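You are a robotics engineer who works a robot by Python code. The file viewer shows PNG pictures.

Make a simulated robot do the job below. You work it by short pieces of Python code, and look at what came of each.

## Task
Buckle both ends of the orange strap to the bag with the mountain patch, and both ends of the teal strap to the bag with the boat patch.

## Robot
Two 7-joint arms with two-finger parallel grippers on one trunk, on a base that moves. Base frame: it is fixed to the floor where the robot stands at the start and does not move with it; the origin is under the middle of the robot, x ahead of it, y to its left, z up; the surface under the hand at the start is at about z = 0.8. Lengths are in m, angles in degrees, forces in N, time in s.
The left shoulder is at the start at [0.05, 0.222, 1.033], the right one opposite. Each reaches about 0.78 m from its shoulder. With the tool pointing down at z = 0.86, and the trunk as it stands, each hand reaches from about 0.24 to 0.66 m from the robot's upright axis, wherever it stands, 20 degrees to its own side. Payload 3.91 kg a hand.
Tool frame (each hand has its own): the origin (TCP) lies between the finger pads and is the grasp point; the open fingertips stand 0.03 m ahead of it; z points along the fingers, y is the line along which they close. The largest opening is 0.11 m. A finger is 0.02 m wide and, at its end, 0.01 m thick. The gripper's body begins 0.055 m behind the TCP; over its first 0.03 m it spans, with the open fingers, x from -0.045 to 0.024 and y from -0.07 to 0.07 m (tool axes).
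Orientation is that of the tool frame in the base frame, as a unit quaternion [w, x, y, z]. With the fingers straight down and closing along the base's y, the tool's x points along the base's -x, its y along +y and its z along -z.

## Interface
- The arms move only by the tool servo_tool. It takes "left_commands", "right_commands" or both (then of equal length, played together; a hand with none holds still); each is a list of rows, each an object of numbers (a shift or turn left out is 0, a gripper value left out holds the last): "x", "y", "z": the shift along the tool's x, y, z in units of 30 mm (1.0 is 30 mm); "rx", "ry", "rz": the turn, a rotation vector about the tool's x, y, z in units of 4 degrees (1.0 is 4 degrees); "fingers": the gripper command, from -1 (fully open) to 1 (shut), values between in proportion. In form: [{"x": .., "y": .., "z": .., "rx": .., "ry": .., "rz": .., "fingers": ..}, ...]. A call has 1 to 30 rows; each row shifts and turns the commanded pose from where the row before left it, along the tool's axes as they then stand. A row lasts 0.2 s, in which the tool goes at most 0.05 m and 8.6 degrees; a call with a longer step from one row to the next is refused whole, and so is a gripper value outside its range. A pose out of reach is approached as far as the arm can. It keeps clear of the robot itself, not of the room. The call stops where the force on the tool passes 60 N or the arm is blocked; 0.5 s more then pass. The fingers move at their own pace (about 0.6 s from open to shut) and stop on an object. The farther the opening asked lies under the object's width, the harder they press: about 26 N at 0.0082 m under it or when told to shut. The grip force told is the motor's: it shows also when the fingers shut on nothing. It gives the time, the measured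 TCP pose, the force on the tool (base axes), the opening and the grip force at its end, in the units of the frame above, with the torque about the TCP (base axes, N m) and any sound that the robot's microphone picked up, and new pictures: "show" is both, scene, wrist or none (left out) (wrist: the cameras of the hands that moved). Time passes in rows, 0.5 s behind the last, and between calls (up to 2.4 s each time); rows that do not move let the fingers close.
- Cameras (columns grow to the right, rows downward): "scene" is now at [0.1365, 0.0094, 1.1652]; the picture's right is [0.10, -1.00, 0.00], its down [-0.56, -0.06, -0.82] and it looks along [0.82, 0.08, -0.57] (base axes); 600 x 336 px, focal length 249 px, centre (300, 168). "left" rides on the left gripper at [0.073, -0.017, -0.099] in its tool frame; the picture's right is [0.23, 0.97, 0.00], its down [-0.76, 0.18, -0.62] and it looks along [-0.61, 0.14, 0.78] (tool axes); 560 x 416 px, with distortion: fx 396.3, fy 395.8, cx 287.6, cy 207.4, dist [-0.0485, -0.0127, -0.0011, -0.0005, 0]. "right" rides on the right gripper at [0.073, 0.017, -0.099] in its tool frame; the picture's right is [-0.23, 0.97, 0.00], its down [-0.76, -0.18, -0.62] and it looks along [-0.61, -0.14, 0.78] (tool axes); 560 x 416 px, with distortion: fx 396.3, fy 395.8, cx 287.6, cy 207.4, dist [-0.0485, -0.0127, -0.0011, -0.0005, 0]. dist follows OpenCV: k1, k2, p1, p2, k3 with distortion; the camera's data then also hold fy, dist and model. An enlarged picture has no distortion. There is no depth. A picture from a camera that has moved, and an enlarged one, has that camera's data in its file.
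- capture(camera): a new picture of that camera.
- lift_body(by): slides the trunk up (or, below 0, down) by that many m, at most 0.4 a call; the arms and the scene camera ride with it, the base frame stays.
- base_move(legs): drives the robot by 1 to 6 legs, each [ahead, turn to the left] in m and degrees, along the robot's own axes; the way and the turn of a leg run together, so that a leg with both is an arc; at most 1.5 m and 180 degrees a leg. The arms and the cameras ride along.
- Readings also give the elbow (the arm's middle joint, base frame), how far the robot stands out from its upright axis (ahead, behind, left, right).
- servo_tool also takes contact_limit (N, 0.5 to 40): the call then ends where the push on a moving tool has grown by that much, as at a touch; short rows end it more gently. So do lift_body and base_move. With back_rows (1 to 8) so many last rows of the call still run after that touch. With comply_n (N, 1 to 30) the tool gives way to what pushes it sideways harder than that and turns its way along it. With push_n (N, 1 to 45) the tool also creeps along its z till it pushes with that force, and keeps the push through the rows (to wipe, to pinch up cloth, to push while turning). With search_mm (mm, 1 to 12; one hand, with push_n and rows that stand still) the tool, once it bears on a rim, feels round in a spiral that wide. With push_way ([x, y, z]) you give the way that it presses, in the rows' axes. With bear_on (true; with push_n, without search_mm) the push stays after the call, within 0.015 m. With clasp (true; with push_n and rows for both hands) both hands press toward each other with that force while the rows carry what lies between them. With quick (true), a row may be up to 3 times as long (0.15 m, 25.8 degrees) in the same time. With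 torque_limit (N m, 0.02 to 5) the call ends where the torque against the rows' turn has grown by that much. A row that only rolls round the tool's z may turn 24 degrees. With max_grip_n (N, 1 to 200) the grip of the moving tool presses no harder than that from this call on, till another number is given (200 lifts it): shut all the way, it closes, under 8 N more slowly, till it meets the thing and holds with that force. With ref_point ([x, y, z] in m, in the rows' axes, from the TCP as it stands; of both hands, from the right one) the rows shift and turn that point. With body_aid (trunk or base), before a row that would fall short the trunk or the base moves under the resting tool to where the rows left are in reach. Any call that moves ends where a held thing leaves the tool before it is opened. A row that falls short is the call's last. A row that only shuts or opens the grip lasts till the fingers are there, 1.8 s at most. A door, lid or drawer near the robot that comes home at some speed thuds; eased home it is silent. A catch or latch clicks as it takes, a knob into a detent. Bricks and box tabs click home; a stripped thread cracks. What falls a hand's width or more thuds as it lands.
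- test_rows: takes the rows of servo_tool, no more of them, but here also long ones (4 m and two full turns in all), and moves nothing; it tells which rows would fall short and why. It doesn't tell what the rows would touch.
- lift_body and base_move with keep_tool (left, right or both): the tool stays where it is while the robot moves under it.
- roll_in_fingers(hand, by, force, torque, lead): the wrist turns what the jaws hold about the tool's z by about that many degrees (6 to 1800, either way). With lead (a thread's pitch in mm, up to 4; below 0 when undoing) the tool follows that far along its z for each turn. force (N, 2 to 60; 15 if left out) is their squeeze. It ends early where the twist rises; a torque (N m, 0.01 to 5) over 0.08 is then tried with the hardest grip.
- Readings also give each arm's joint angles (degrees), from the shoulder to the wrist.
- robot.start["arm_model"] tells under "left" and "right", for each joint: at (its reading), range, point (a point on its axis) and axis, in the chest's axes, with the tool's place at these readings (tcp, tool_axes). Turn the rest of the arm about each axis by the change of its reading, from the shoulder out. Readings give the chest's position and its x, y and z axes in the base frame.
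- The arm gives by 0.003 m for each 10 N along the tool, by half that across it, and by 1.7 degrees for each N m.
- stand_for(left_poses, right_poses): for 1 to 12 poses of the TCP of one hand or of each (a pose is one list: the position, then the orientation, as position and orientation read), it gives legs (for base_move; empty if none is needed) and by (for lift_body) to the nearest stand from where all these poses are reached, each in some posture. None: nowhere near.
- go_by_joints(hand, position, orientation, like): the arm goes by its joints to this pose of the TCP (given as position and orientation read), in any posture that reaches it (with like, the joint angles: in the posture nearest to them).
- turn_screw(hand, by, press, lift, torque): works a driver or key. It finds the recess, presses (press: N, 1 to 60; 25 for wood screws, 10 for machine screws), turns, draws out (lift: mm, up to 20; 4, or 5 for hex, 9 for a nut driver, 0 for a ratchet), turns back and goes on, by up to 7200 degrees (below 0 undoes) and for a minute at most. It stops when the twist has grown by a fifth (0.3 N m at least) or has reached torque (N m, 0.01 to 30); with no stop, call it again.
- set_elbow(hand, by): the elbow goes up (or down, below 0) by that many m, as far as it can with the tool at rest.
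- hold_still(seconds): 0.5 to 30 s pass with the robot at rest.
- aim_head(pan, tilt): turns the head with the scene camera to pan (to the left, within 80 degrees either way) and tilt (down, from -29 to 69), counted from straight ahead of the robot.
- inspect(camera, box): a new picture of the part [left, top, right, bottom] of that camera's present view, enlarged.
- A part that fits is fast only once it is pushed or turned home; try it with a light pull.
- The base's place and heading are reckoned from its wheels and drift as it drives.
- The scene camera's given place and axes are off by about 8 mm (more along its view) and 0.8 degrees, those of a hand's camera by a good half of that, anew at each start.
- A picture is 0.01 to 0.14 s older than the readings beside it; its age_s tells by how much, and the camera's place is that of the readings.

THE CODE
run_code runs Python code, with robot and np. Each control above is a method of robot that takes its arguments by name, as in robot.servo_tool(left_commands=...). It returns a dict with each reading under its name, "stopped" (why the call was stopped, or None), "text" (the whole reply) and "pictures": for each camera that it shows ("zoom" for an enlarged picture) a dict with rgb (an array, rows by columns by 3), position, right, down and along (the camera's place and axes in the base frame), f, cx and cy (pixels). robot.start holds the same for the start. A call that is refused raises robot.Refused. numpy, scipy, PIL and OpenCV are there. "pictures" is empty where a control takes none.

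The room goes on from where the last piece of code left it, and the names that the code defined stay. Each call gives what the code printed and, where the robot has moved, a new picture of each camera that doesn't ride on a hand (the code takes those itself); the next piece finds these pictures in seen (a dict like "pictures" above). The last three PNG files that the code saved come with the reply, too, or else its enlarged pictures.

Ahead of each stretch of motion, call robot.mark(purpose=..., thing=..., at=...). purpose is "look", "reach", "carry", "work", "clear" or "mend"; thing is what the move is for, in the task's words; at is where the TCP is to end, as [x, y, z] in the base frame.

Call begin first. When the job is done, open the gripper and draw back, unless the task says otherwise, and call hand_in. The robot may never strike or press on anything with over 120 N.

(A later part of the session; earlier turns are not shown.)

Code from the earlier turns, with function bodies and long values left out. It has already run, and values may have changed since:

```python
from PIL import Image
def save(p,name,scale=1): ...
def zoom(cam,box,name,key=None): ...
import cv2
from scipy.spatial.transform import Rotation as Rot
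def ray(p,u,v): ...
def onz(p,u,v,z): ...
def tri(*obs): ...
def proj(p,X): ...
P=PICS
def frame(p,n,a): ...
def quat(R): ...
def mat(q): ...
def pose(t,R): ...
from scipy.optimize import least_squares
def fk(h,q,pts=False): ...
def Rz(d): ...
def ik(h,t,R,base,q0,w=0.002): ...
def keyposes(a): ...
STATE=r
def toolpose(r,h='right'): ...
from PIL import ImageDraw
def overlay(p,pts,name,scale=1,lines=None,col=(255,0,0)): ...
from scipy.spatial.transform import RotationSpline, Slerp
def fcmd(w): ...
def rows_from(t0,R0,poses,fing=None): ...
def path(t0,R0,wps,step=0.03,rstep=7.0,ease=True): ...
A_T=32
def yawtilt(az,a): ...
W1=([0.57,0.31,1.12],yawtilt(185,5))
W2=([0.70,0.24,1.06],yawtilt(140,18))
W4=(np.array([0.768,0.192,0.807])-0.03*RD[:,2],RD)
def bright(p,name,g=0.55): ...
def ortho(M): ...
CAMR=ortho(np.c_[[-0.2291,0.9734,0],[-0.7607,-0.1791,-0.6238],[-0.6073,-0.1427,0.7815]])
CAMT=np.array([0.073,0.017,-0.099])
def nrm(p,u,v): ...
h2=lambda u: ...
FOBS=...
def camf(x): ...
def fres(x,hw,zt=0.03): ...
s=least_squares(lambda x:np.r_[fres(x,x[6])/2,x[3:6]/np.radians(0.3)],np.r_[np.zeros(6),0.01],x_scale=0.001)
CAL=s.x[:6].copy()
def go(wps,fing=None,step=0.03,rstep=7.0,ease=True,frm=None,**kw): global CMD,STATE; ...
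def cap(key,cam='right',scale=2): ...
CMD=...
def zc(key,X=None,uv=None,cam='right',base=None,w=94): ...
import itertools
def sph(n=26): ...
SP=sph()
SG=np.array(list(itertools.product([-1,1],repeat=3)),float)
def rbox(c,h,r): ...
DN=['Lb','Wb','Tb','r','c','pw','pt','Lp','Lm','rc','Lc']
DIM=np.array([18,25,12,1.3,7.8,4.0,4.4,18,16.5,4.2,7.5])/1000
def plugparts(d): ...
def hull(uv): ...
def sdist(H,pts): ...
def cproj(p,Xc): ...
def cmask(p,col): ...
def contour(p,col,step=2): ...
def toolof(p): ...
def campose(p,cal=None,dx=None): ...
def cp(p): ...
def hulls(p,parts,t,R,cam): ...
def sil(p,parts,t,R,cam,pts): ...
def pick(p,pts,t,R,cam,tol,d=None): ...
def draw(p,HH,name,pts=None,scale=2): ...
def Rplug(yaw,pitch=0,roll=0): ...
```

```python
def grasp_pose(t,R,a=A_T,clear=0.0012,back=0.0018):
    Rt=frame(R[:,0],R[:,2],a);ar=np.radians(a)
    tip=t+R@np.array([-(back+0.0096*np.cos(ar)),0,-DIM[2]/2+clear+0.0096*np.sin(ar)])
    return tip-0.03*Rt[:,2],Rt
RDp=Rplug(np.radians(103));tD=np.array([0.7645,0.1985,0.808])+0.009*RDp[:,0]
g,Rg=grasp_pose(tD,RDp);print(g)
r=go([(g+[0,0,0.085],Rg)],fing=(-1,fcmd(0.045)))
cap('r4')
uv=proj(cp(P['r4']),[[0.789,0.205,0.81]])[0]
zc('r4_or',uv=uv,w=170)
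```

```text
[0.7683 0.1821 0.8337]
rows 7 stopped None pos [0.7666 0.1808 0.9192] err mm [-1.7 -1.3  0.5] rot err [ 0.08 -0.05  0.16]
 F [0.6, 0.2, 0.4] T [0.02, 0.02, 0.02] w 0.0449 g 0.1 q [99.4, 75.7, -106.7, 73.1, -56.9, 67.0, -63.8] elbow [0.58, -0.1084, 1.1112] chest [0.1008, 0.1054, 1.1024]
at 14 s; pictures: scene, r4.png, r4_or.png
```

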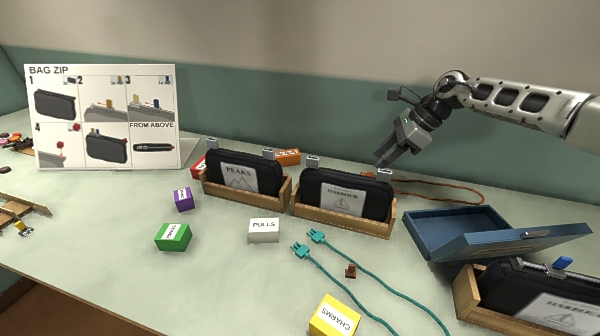

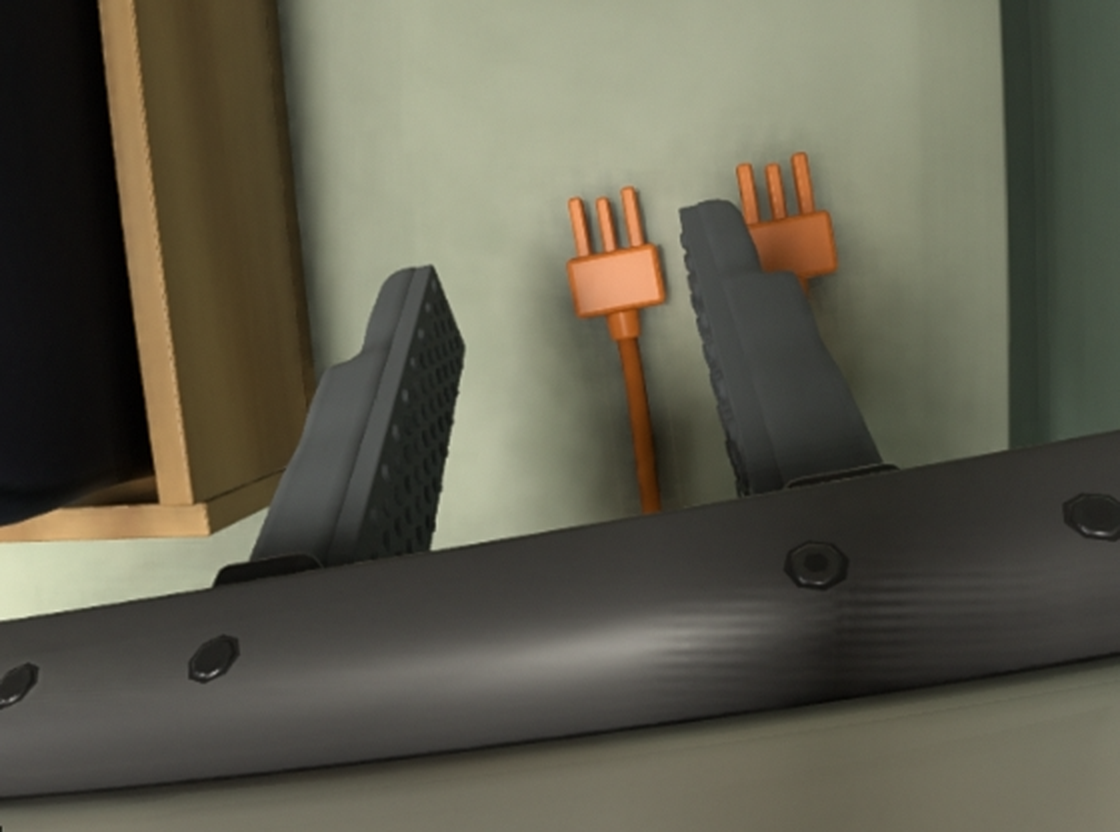

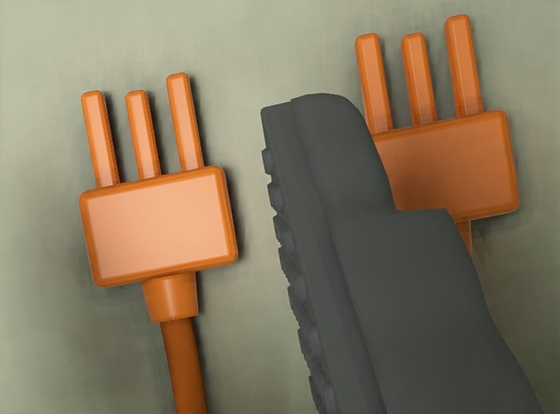

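```python
zc('r4_D',uv=(308,131),w=110)
def cmask(p,col):
    a=cv2.GaussianBlur(np.asarray(p['rgb']).astype(np.float32),(0,0),0.8);R_,G,B=a[...,0],a[...,1],a[...,2]
    if col=='o': return (R_-G)/(R_+G+25)>0.10
    return (np.minimum(G,B)-R_)/(R_+G+25)>0.05
views=['r1_or.png','r2_or','r3_or','r4_D'];CT={k:contour(P[k],'o',3) for k in views}
use={'r1_or.png':[0,1],'r2_or':[0,1],'r3_or':[0,1],'r4_D':[0]}
x0=np.r_[tD,np.radians(103),0,0, tD+[0.0485,0.011,0],np.radians(102),0,0, DIM, CAL, np.zeros(6*len(views))]
def unpack(x): return [(x[0:3],Rplug(*x[3:6])),(x[6:9],Rplug(*x[9:12]))],x[12:23],x[23:29],x[29:].reshape(-1,6)
DIM0=DIM.copy()
def fit_all(x,tol,nf=12):
    pl,d,cal,dx=unpack(x);sel={}
    for i,k in enumerate(views):
        for j in use[k]: sel[k,j]=pick(P[k],CT[k],*pl[j],campose(P[k],cal,dx[i]),tol,d)
    def f(x):
        pl,d,cal,dx=unpack(x);parts=plugparts(d);o=[]
        for i,k in enumerate(views):
            cam=campose(P[k],cal,dx[i])
            for j in use[k]:
                s=sil(P[k],parts,*pl[j],cam,sel[k,j]);o.append(np.sign(s)*np.sqrt(2*(np.sqrt(1+s*s)-1))*0.6)
        o+=[fres(cal,0.00956)/2,cal[3:]/np.radians(0.4),(dx[:,:3]/0.0006).ravel(),(dx[:,3:]/np.radians(0.08)).ravel(),(d-DIM0)/0.003,x[[4,5,10,11]]/np.radians(2),[(x[2]-x[8])/0.0003]]
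        return np.concatenate(o)
    s=least_squares(f,x,x_scale=np.where(np.isin(np.arange(len(x)),[3,4,5,9,10,11]),0.02,0.001),max_nfev=nf)
    return s.x,sel,s
import time;t_=time.time()
x=x0
for tol in [25,8,3]:
    x,sel,s=fit_all(x,tol,8);print(tol,s.cost,len(s.fun),time.time()-t_)
pl,d,cal,dx=unpack(x)
print(x[0:3],np.degrees(x[3:6]),x[6:9],np.degrees(x[9:12]));print(dict(zip(DN,np.round(d*1000,2))));print(cal[:3]*1000,np.degrees(cal[3:]));print(np.c_[dx[:,:3]*1000,np.degrees(dx[:,3:])])
for i,k in list(enumerate(views))[1:]:
    draw(P[k],sum([hulls(P[k],plugparts(d),*pl[j],campose(P[k],cal,dx[i])) for j in use[k]],[]),'o_'+k+'.png',np.vstack([sel[k,j] for j in use[k]]))
```

```text
25 784.4303627654812 1937 8.96868896484375
8 292.3440246742761 1835 16.345083713531494
3 204.7157722871897 1834 23.32322072982788
[0.7638 0.2102 0.8048] [101.8185   0.7586   4.0486] [0.8122 0.2205 0.8049] [101.6264   0.8729   4.1269]
{'Lb': np.float64(18.14), 'Wb': np.float64(26.51), 'Tb': np.float64(12.9), 'r': np.float64(1.96), 'c': np.float64(7.94), 'pw': np.float64(3.19), 'pt': np.float64(7.64), 'Lp': np.float64(17.12), 'Lm': np.float64(15.66), 'rc': np.float64(5.18), 'Lc': np.float64(8.24)}
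[-1.9273  0.54   -3.2874] [0.1167 0.2971 0.4007]
[[-0.1961  0.5937 -0.0854  0.1067  0.0123  0.0039]
 [ 0.2231 -0.1541  0.0862 -0.0523  0.0579 -0.    ]
 [-1.2344 -0.6869 -0.9012 -0.0435  0.049   0.0626]
 [ 1.2128  0.257   0.9035  0.0155 -0.0468 -0.0505]]
at 14 s; pictures: o_r2_or.png, o_r3_or.png, o_r4_D.png
```

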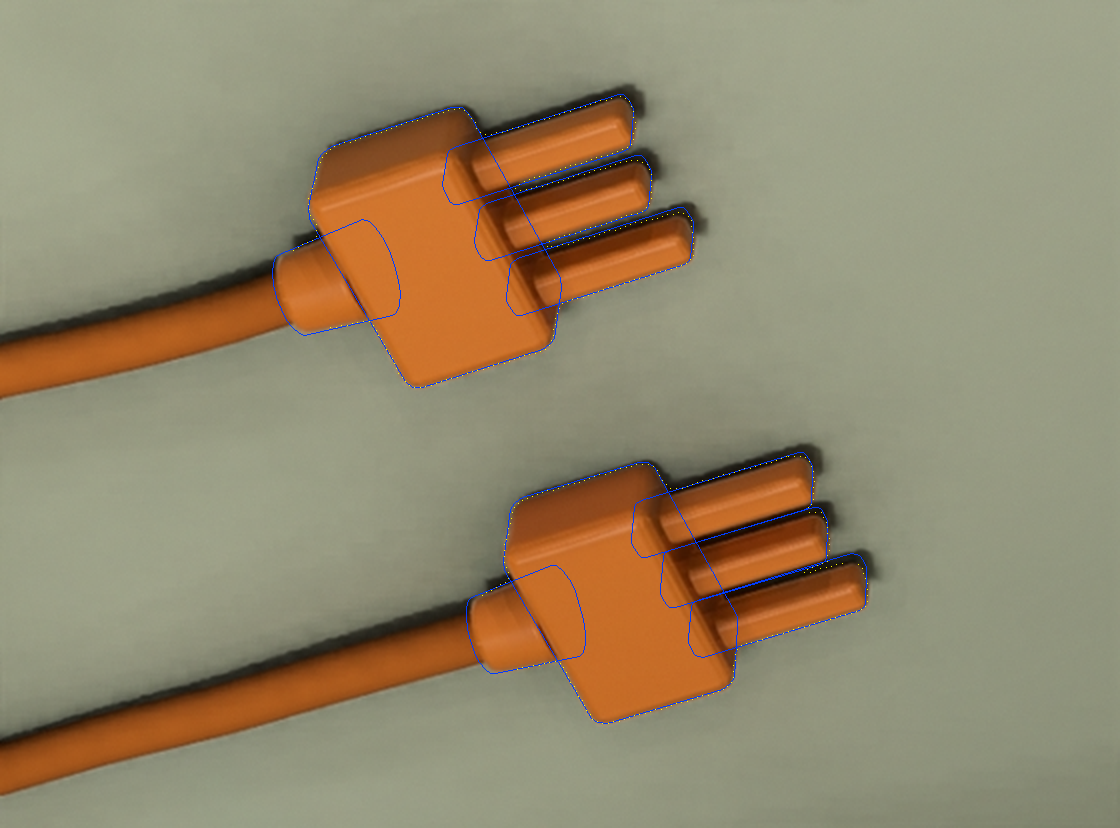

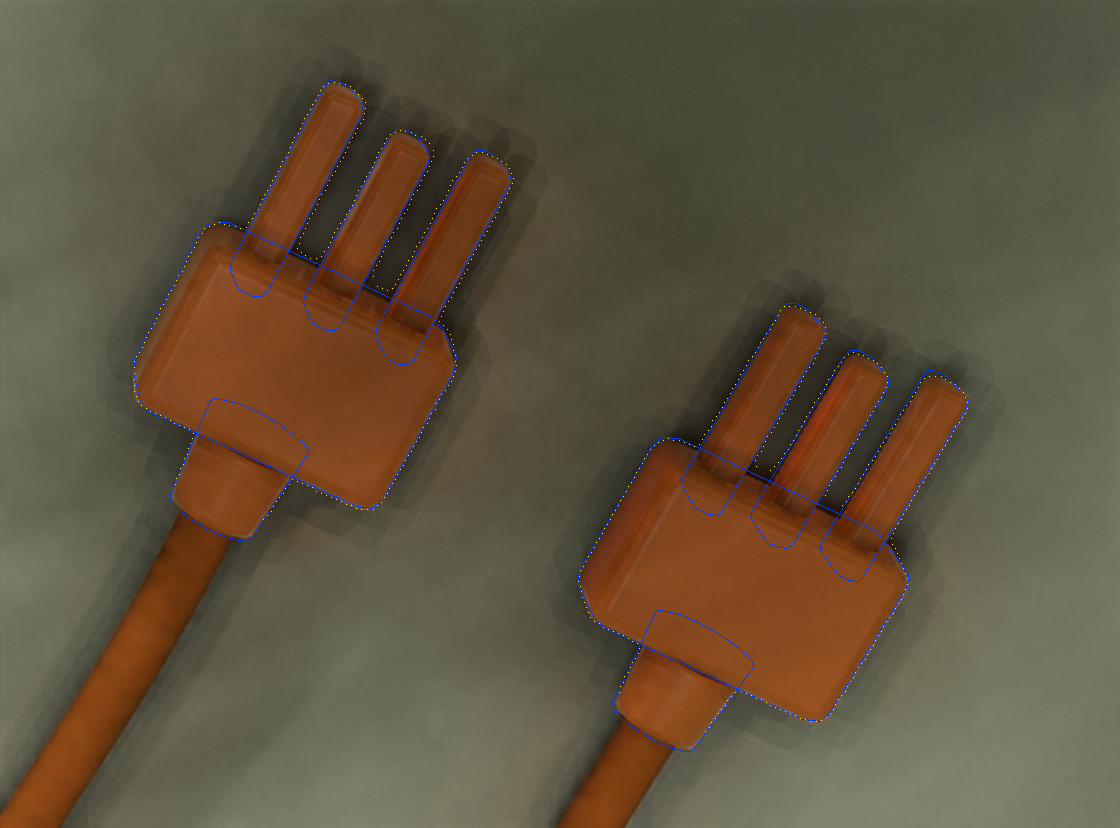

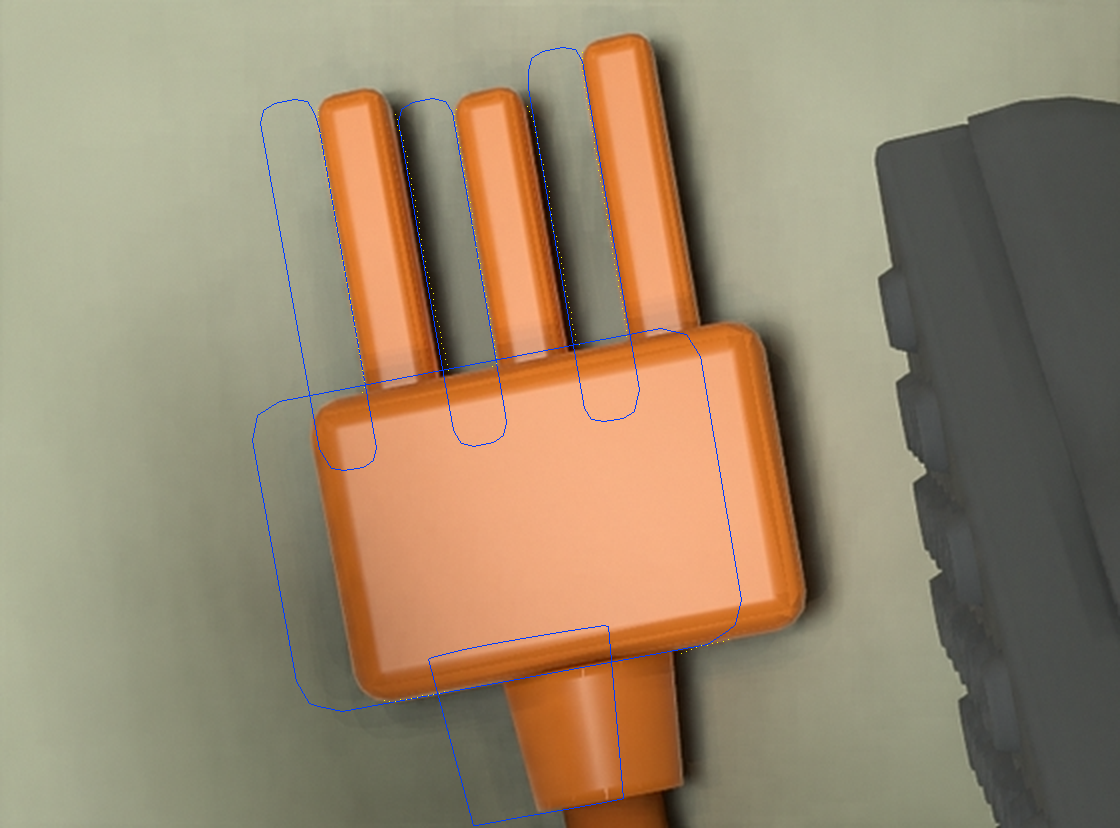

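```python
def cmask(p,col):
    a=cv2.GaussianBlur(np.asarray(p['rgb']).astype(np.float32),(0,0),0.7);R_,G,B=a[...,0],a[...,1],a[...,2]
    c=R_-G if col=='o' else np.minimum(G,B)-R_
    bg=-4.0 if col=='o' else -8.0
    mx=cv2.dilate(c,np.ones((7,7)))
    return (c>0.5*(mx+bg))&(c>(14 if col=='o' else 6))
def coarse(p,col,HH,rng=90):
    m=cmask(p,col).astype(np.float32);M=np.zeros(m.shape,np.float32)
    for H in HH: cv2.fillConvexPoly(M,np.round(H).astype(np.int32),1.0)
    ring=cv2.dilate(M,np.ones((9,9)))-M
    sc=cv2.matchTemplate(np.pad(m,rng),M-0.7*ring,cv2.TM_CCORR)
    v,u=np.unravel_index(sc.argmax(),sc.shape);return np.array([u-rng,v-rng],float)
CT={k:contour(P[k],'o',3) for k in views}
x[12:23]=np.array([18,26,12.5,1.7,7.9,3.6,4.8,17.3,15.8,4.9,8])/1000;DIM0=x[12:23].copy();x[[4,5,10,11]]=0
pl,d,cal,dx=unpack(x)
for i,k in enumerate(views):
    cam=campose(P[k],cal,dx[i]);sh=coarse(P[k],'o',sum([hulls(P[k],plugparts(d),*pl[j],cam) for j in use[k]],[]))
    z=((pl[0][0]-cam[0])@cam[1])[2];x[29+6*i:32+6*i]-=cam[1][:,:2]@sh*z/P[k]['f'];print(sh)
for tol in [10,5,2.5]:
    x,sel,s=fit_all(x,tol,10);print(tol,s.cost,len(s.fun))
pl,d,cal,dx=unpack(x)
print(x[0:3],np.degrees(x[3:6]),x[6:9],np.degrees(x[9:12]));print(dict(zip(DN,np.round(d*1000,2).tolist())));print(cal[:3]*1000,np.degrees(cal[3:]));print(np.c_[dx[:,:3]*1000,np.degrees(dx[:,3:])]);print(fres(cal,0.00956))
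for i,k in list(enumerate(views))[1:]:
    draw(P[k],sum([hulls(P[k],plugparts(d),*pl[j],campose(P[k],cal,dx[i])) for j in use[k]],[]),'o_'+k+'.png',np.vstack([sel[k,j] for j in use[k]]))
```

```text
[-1.  0.]
[-1.  1.]
[-1.  1.]
[31. -5.]
10 66.753020950722 2304
5 65.57004142527038 2263
2.5 65.57997790323294 2265
[0.7662 0.2096 0.8052] [101.8892  -0.0952  -0.0641] [0.8148 0.2199 0.8055] [101.8991   0.0272   0.391 ]
{'Lb': 17.84, 'Wb': 26.71, 'Tb': 11.52, 'r': 1.87, 'c': 7.83, 'pw': 4.01, 'pt': 5.02, 'Lp': 17.32, 'Lm': 15.8, 'rc': 5.09, 'Lc': 6.69}
[-1.263   0.8431 -2.8573] [-0.2009  0.2527  0.4298]
[[-0.3656  0.2343 -0.055   0.0388  0.0107 -0.0117]
 [ 0.4074 -0.061  -0.0931 -0.0032  0.0269 -0.006 ]
 [ 0.0356  0.0771 -0.2649  0.0125 -0.0123  0.01  ]
 [-0.0749 -0.2494  0.413  -0.0234  0.0106  0.0288]]
[-0.1715 -0.9227 -0.248   0.5447  0.4788  1.1783 -0.4197 -1.1063]
at 14 s; pictures: o_r2_or.png, o_r3_or.png, o_r4_D.png
```

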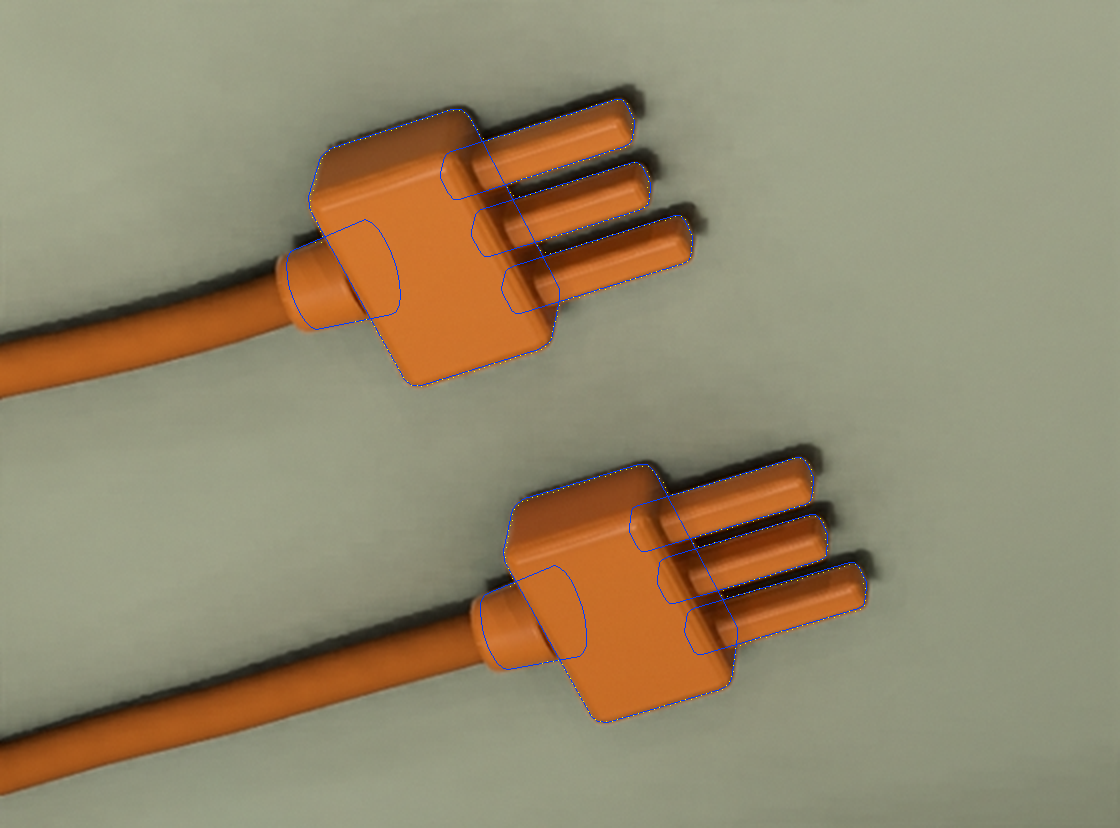

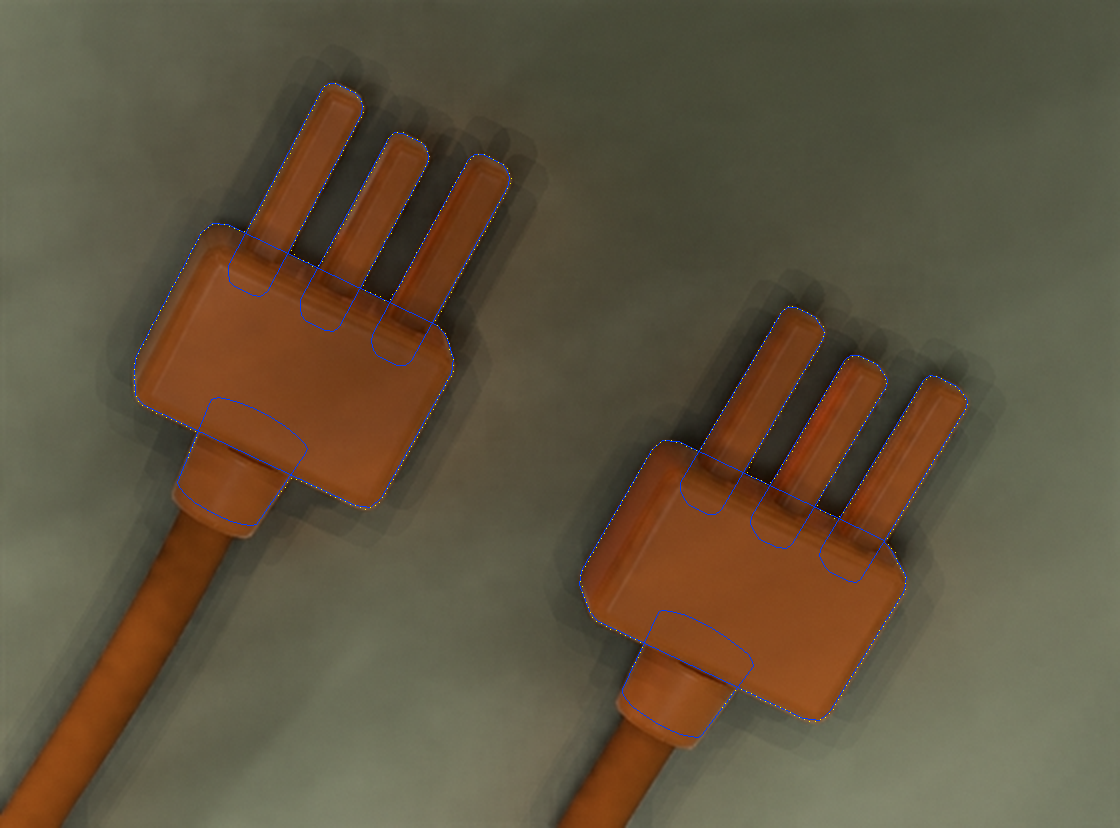

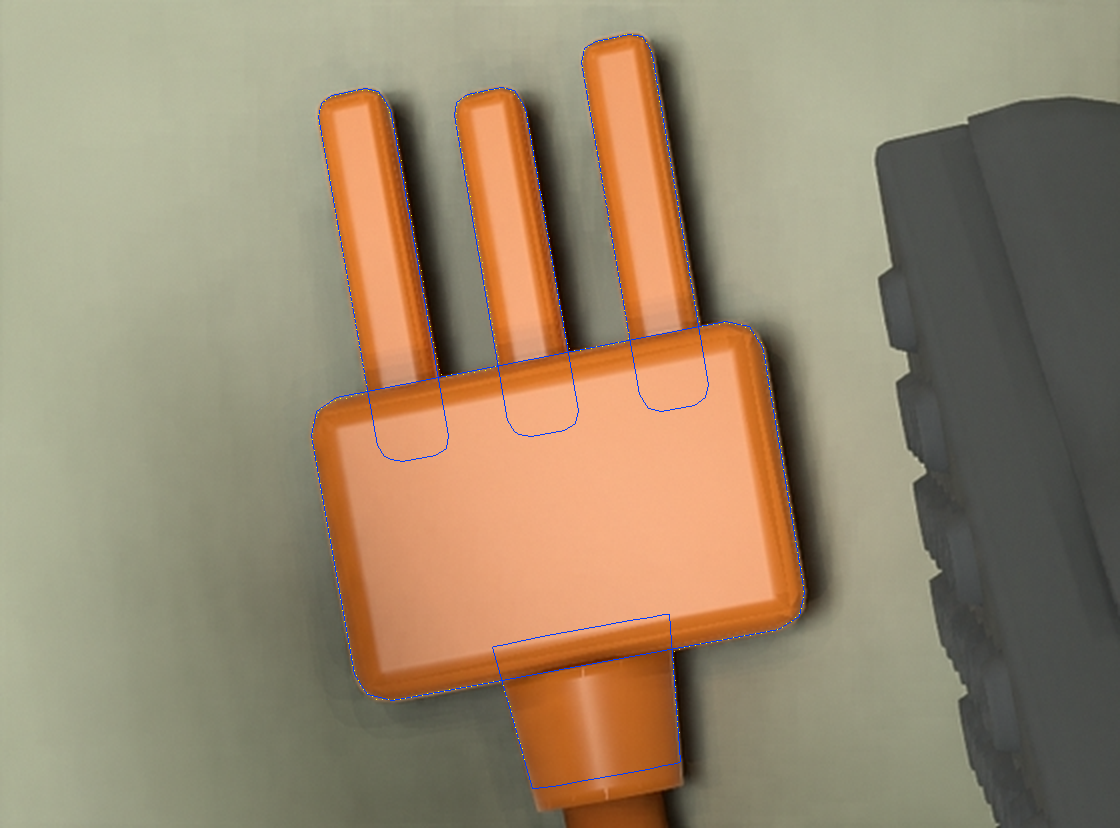

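```python
CAL=cal.copy();DIM=d.copy();DIM[10]=0.008
PL={'D':(x[0:3].copy(),Rplug(x[3])),'C':(x[6:9].copy(),Rplug(x[9]))}
def fit_plug(p,col,t,R,cam,sig_t=(0.01,0.01,0.01),sig_r=(3,1.5,1.5),do_coarse=True,name=None,tols=(8,4,2),maskfn=None):
    """pose of the plug in the frame in which cam is given; priors in the plug's own axes (p,w,n); sig_r about (n,p,w)"""
    parts=plugparts(DIM);pts=contour(p,col,2);t0=t.copy()
    if maskfn is not None: pts=pts[maskfn(pts)]
    x=np.zeros(6)
    if do_coarse:
        sh=coarse(p,col,hulls(p,parts,t,R,cam));z=((t-cam[0])@cam[1])[2];x[:3]=R.T@(cam[1][:,:2]@sh*z/p['f'])
    ps=lambda x:(t0+R@x[:3],R@Rot.from_rotvec(x[3:]).as_matrix())
    for tol in tols:
        sel=pick(p,pts,*ps(x),cam,tol*p['f']/1800)
        def f(x):
            s=sil(p,parts,*ps(x),cam,sel)
            return np.r_[np.sign(s)*np.sqrt(2*(np.sqrt(1+s*s)-1))*0.6,x[:3]/np.array(sig_t),x[3:]/np.radians([sig_r[1],sig_r[2],sig_r[0]])]
        s=least_squares(f,x,x_scale=[.001]*3+[.02]*3,max_nfev=15);x=s.x
    e=sil(p,parts,*ps(x),cam,sel)
    print(' plug fit: n',len(sel),'rms px',round(float(np.sqrt((e**2).mean())),2),'shift(p,w,n) mm',np.round(x[:3]*1000,2),'rot(p,w,n) deg',np.round(np.degrees(x[3:]),2))
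    if name: draw(p,hulls(p,parts,*ps(x),cam),name,sel)
    return ps(x)
def fingers_in_plug(tp,Rp):
    """tp,Rp: plug in the tool frame. prints the fingertip corners in plug axes (mm)"""
    for nm,sx in [('front corner',1),('low corner',-1)]:
        print('  ',nm,np.round(Rp.T@(np.array([sx*0.0096,0,0.03])-tp)*1000,2))
g,Rg=grasp_pose(*PL['D']);print(g)
robot.mark(purpose='reach',thing='orange strap, first end',at=[float(v) for v in g])
r=go([(g,Rg)],fing=(fcmd(0.045),fcmd(0.036)),step=0.018)
cap('r5');p=zc('r5_D',X=PL['D'][0],base='r5',w=150)
tp,Rp=Rg.T@(PL['D'][0]-g),Rg.T@PL['D'][1]
tp,Rp=fit_plug(p,'o',tp,Rp,camf(CAL),name='o.png');fingers_in_plug(tp,Rp)
```

```text
[0.7715 0.1843 0.8311]
rows 6 stopped None pos [0.7714 0.1848 0.8316] err mm [-0.1  0.5  0.5] rot err [ 0.05 -0.03  0.02]
 F [0.2, -0.2, -0.6] T [0.0, -0.01, 0.0] w 0.0361 g 0.1 q [87.0, 71.4, -109.5, 67.5, -49.0, 55.2, -73.1] elbow [0.5861, -0.0928, 1.0943] chest [0.101, 0.106, 1.1048]
 plug fit: n 949 rms px 0.48 shift(p,w,n) mm [ 0.03 -0.49 -0.28] rot(p,w,n) deg [-0.19 -0.08 -0.27]
   front corner [-1.83  0.46  5.9 ]
   low corner [-18.12   0.41  -4.25]
at 16 s; pictures: scene, r5.png, r5_D.png, o.png
```

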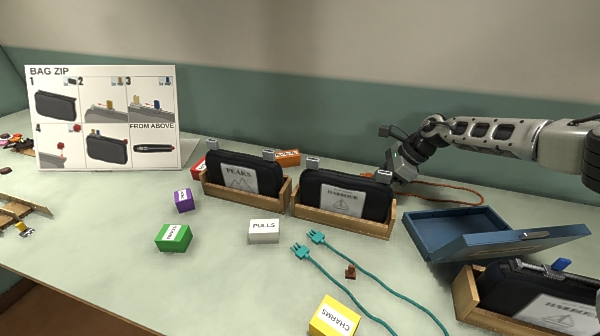

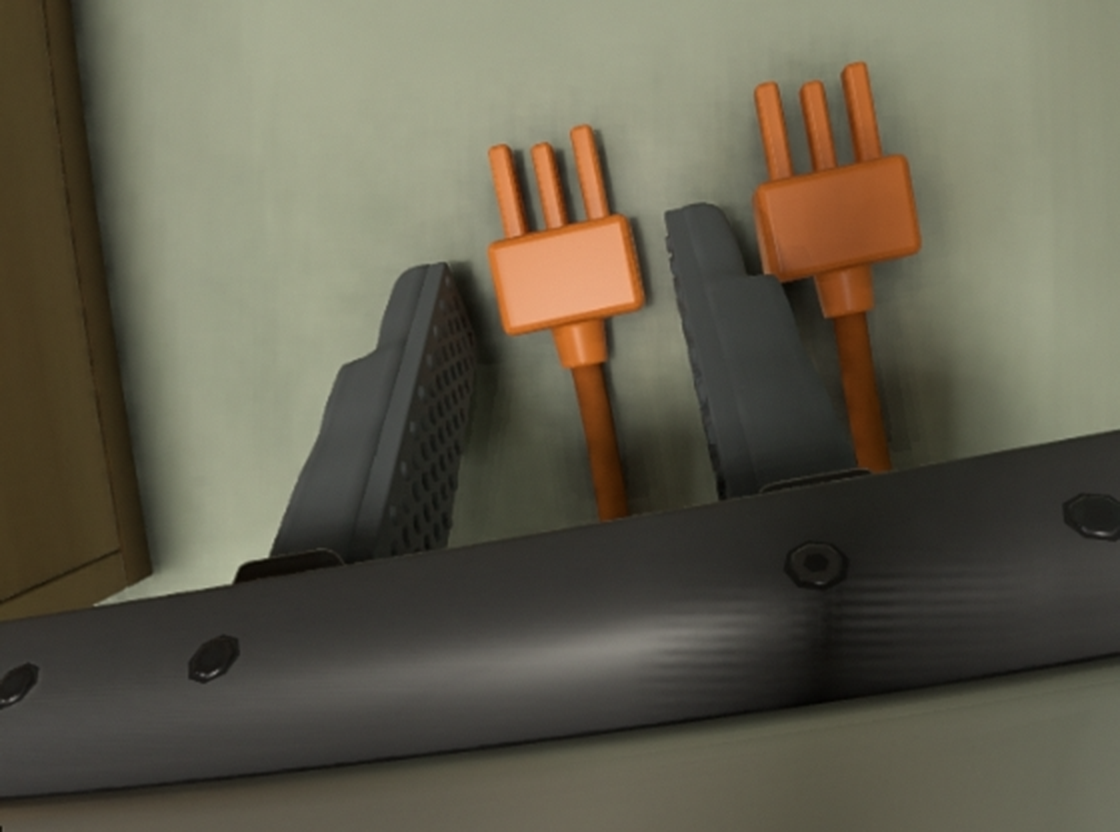

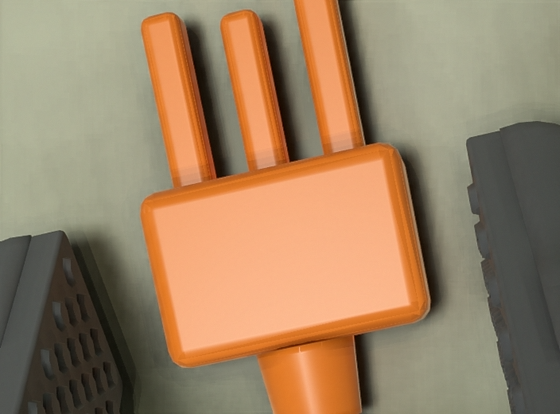

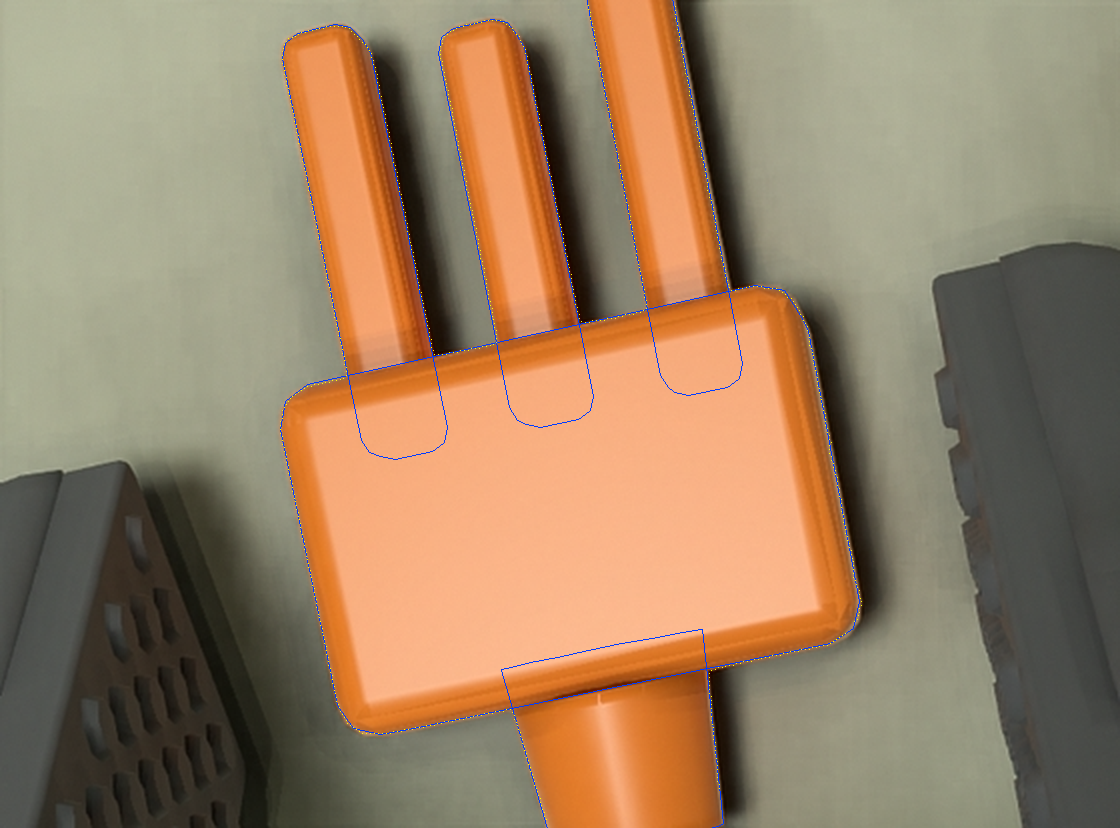

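```python
g2=g+PL['D'][1]@np.array([0.0002,-0.00045,-0.0006])
rw=rows_from(*CMD,[(g2,Rg)],fcmd(0.028))+[dict(fingers=1.0)]
STATE=r=robot.servo_tool(right_commands=rw);CMD=(g2,Rg);print(r['text'])
def inhand(key,col,tp,Rp,base=None,w=165):
    c=camf(CAL);Xc=((tp-c[0])@c[1])[None];uv=np.array([396.3*Xc[0,0]/Xc[0,2]+287.6,395.8*Xc[0,1]/Xc[0,2]+207.4])
    p=zc(key,uv=uv,w=w)
    tp,Rp=fit_plug(p,col,tp,Rp,c,name='o.png',sig_r=(3,3,4));fingers_in_plug(tp,Rp)
    print('   tilt a =',round(float(np.degrees(np.arcsin(Rp[2,0]))),2))
    return tp,Rp
HELD=inhand('r6','o',tp,Rp)
```

```text
time_s: 16.8
left_position: [0.0781, 0.6107, 1.2229]
left_orientation: [0.0, -0.423, 0.906, 0.0]
left_wrist_force: [-0.1, -0.5, 0.3]
left_torque: [-0.05, -0.01, 0.0]
left_width: 0.1101
left_grip_force: 0.0
left_joint angles: [-11.6, 136.2, 33.5, 83.9, 135.1, -106.2, 19.6]
left_elbow: [-0.1521, 0.462, 1.3209]
right_position: [0.7728, 0.185, 0.8297]
right_orientation: [-0.215, 0.605, 0.747, 0.174]
right_wrist_force: [-1.6, -0.4, 1.9]
right_torque: [0.02, -0.02, 0.02]
right_width: 0.0262
right_grip_force: 26.2
right_joint angles: [86.8, 71.2, -109.4, 67.2, -48.9, 55.2, -73.4]
right_elbow: [0.5867, -0.0904, 1.0929]
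right joints allow a turn about the tool's z of: [250.0, -100.0]
trunk travel left (down, up): [-0.345, 0.137]
robot x, y, heading: [0.1012, 0.1067, 50.2]
stands out: [0.531, 0.293, 0.492, 0.598]
chest position: [0.1006, 0.1059, 1.1048]
chest axes: [[0.6429, 0.7659, 0.0003], [-0.7659, 0.6429, -0.0003], [-0.0004, -0.0001, 1.0]]
head pan, tilt: [-27.1, 36.0]
 plug fit: n 796 rms px 0.52 shift(p,w,n) mm [-0.09  0.63  0.13] rot(p,w,n) deg [0.42 0.02 0.33]
   front corner [-1.74 -0.12  5.76]
   low corner [-18.03  -0.14  -4.4 ]
   tilt a = 31.94
at 17 s; pictures: scene, r6.png, o.png
```

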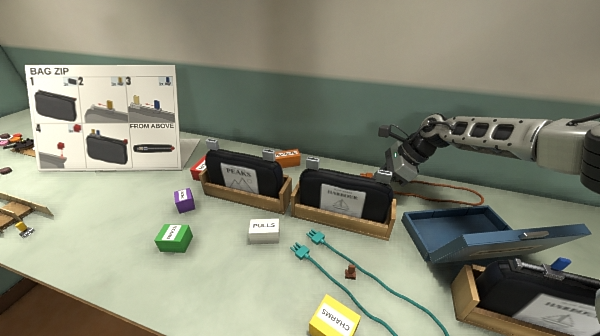

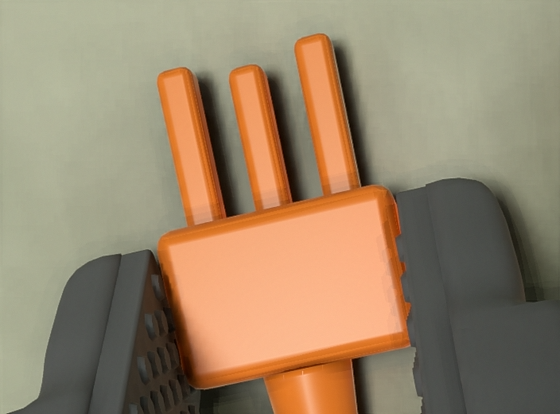

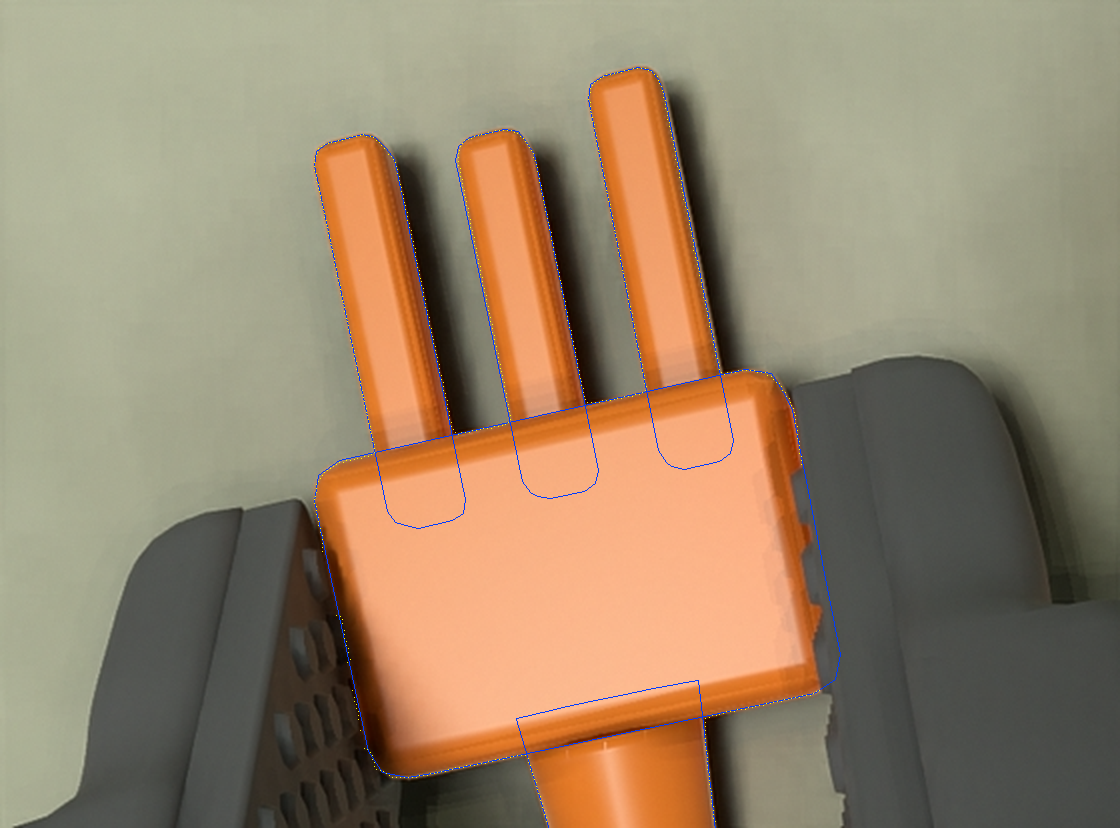

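```python
q=cp(P['r1_s2.png'])
for z in [0.948,0.951,0.954]:
    c=np.array([onz(q,*x_,z) for x_ in [(317,148),(417,191),(404,210),(305,168)]]);print(z,c.mean(0),np.linalg.norm(c[0]-c[1]),np.linalg.norm(c[1]-c[2]),np.degrees(np.arctan2(*(c[1]+c[2]-c[0]-c[3])[[1,0]])))
q=cp(P['r2_s3'])
for z in [0.948,0.951,0.954]:
    c=np.array([onz(q,*x_,z) for x_ in [(196,240),(359,203),(367,245),(206,282)]]);print(z,c.mean(0),np.linalg.norm(c[0]-c[1]),np.linalg.norm(c[1]-c[2]),np.degrees(np.arctan2(*(c[1]+c[2]-c[0]-c[3])[[1,0]])))
print(tri((cp(P['r1_s2.png']),361,179),(P['L_sock.png'],459,253)),tri((cp(P['r2_s3']),282,242.5),(P['L_sock.png'],101,221)))
def Rins(yaw_deg):
    n=-np.array([np.cos(np.radians(yaw_deg)),np.sin(np.radians(yaw_deg)),0]);p_=np.array([0,0,-1.]);return np.c_[p_,np.cross(n,p_),n]
def tool_for(t,R,held=None):
    tp,Rp=held or HELD;Rt=R@Rp.T;return np.array(t)-Rt@tp,Rt
def plug_now(): return CMD[0]+CMD[1]@HELD[0],CMD[1]@HELD[1]
def mix(Ra,Rb,u): return Slerp([0,1],Rot.from_matrix([Ra,Rb]))(u).as_matrix()
s2=np.array([0.6175,0.411,0.951]);Rs=Rins(5.5);Ra=plug_now()[1]
wps=[tool_for([0.762,0.222,0.89],mix(Ra,Rs,0.05)),tool_for([0.74,0.28,0.99],mix(Ra,Rs,0.35)),tool_for([0.67,0.37,1.025],mix(Ra,Rs,0.8)),tool_for(s2+[0,0,0.032],Rs)]
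ps=path(*CMD,wps);print(len(ps))
for t,R in ps: print(t+R@HELD[0],'cam',t+R@CAMT,'body',t+R@[0,0.07,-0.055],t+R@[0,-0.07,-0.055])
print(robot.test_rows(right_commands=rows_from(*CMD,ps))['text'])
```

```text
0.948 [0.6209 0.418  0.948 ] 0.02130044625253787 0.00571299794239117 95.47232868322192
0.951 [0.6185 0.4169 0.951 ] 0.021099081931745905 0.005658989968252362 95.47232868322207
0.954 [0.6161 0.4158 0.954 ] 0.020897717610953936 0.005604981994113443 95.47232868322176
0.948 [0.6266 0.315  0.948 ] 0.021328251713398794 0.005850176991789474 95.64323623022906
0.951 [0.6253 0.3151 0.951 ] 0.02109934057663513 0.005787388410547274 95.6432362302288
0.954 [0.624  0.3152 0.954 ] 0.02087042943987148 0.00572459982930519 95.64323623022882
(array([0.5759, 0.3967, 1.0029]), [0.0011, 0.0011]) (array([0.6142, 0.3114, 0.9764]), [0.0044, 0.0044])
20
[0.766  0.211  0.8193] cam [0.7847 0.1998 0.9684] body [0.8455 0.1729 0.8932] [0.7088 0.1429 0.892 ]
[0.7649 0.2141 0.8489] cam [0.7812 0.205  0.9984] body [0.8436 0.1781 0.9245] [0.7074 0.1462 0.9214]
[0.7631 0.2189 0.8771] cam [0.7761 0.2126 1.0271] body [0.8408 0.1857 0.9552] [0.7053 0.151  0.9495]
[0.7605 0.226  0.903 ] cam [0.7672 0.2249 1.0535] body [0.8359 0.198  0.9853] [0.702  0.1584 0.975 ]
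[0.7571 0.2357 0.9262] cam [0.7538 0.2418 1.0766] body [0.8281 0.2157 1.0144] [0.6975 0.1683 0.9975]
[0.7529 0.2472 0.9469] cam [0.7368 0.2615 1.0959] body [0.8175 0.2372 1.0415] [0.6921 0.1799 1.0173]
[0.7482 0.2598 0.9654] cam [0.7172 0.2822 1.111 ] body [0.8042 0.2609 1.0658] [0.6861 0.1926 1.0347]
[0.743  0.2729 0.9819] cam [0.6963 0.3023 1.122 ] body [0.7887 0.2852 1.0867] [0.6796 0.2055 1.0499]
[0.7373 0.2859 0.9965] cam [0.6753 0.3203 1.1294] body [0.7717 0.3085 1.1039] [0.6728 0.2181 1.0631]
[0.7309 0.2984 1.0091] cam [0.655  0.3361 1.1336] body [0.7538 0.33   1.1172] [0.6656 0.2302 1.0744]
[0.7237 0.3105 1.0194] cam [0.6351 0.3498 1.1346] body [0.7352 0.3499 1.1268] [0.6577 0.2417 1.0834]
[0.7156 0.3223 1.0271] cam [0.6155 0.3619 1.1324] body [0.7157 0.3684 1.1324] [0.6491 0.2528 1.0898]
[0.7065 0.3339 1.0318] cam [0.596  0.3724 1.1267] body [0.6952 0.3856 1.134 ] [0.6396 0.2637 1.0934]
[0.6962 0.3454 1.0334] cam [0.5764 0.3816 1.1173] body [0.6738 0.4016 1.1312] [0.6291 0.2743 1.0938]
[0.6847 0.3569 1.0316] cam [0.5566 0.3896 1.1039] body [0.6512 0.4167 1.124 ] [0.6175 0.2849 1.0908]
[0.6718 0.3685 1.026 ] cam [0.5366 0.3965 1.0863] body [0.6274 0.4309 1.1118] [0.6047 0.2955 1.0841]
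[0.6575 0.3803 1.0166] cam [0.5163 0.4023 1.0644] body [0.6024 0.4442 1.0948] [0.5907 0.3063 1.0736]
[0.642  0.3924 1.0043] cam [0.4963 0.4073 1.0394] body [0.5766 0.4566 1.0738] [0.5756 0.3173 1.0603]
[0.6258 0.4047 0.9903] cam [0.477  0.4114 1.0127] body [0.5508 0.4681 1.0502] [0.56   0.3285 1.0454]
[0.6175 0.411  0.983 ] cam [0.4678 0.4132 0.9992] body [0.5381 0.4735 1.0379] [0.552  0.3342 1.0378]
every row is in reach
at 17 s; pictures: scene
```

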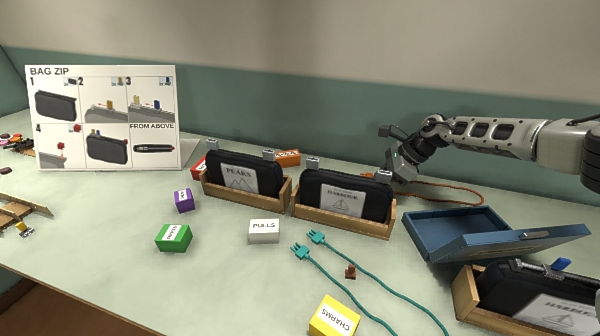

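```python
s2=np.array([0.6155,0.4155,0.955])
wps=[tool_for([0.762,0.222,0.89],mix(Ra,Rs,0.05)),tool_for([0.735,0.29,0.99],mix(Ra,Rs,0.38)),tool_for([0.655,0.39,1.025],mix(Ra,Rs,0.87)),tool_for(s2+[0,0,0.031],Rs)]
robot.mark(purpose='carry',thing='orange strap, first end',at=[float(v) for v in wps[-1][0]])
r=go(wps,step=0.027,rstep=6.5)
cap('r7')
HELD=inhand('r7_p','o',*HELD)
```

```text
rows 22 stopped None pos [0.5898 0.4121 1.0123] err mm [ 0.3 -0.9  0.5] rot err [ 0.22  0.11 -0.33]
 F [0.4, 0.0, -0.6] T [0.05, 0.02, 0.0] w 0.0262 g 25.9 q [118.0, 18.0, -123.9, 97.9, -117.2, 92.0, -57.7] elbow [0.5309, 0.1495, 1.2271] chest [0.1006, 0.1053, 1.1037]
 plug fit: n 816 rms px 0.54 shift(p,w,n) mm [ 0.08 -0.03 -0.05] rot(p,w,n) deg [ 1.55 -1.14 -0.37]
   front corner [-1.7   0.06  5.85]
   low corner [-18.19  -0.34  -3.98]
   tilt a = 30.81
at 22 s; pictures: scene, r7.png, r7_p.png, o.png
```

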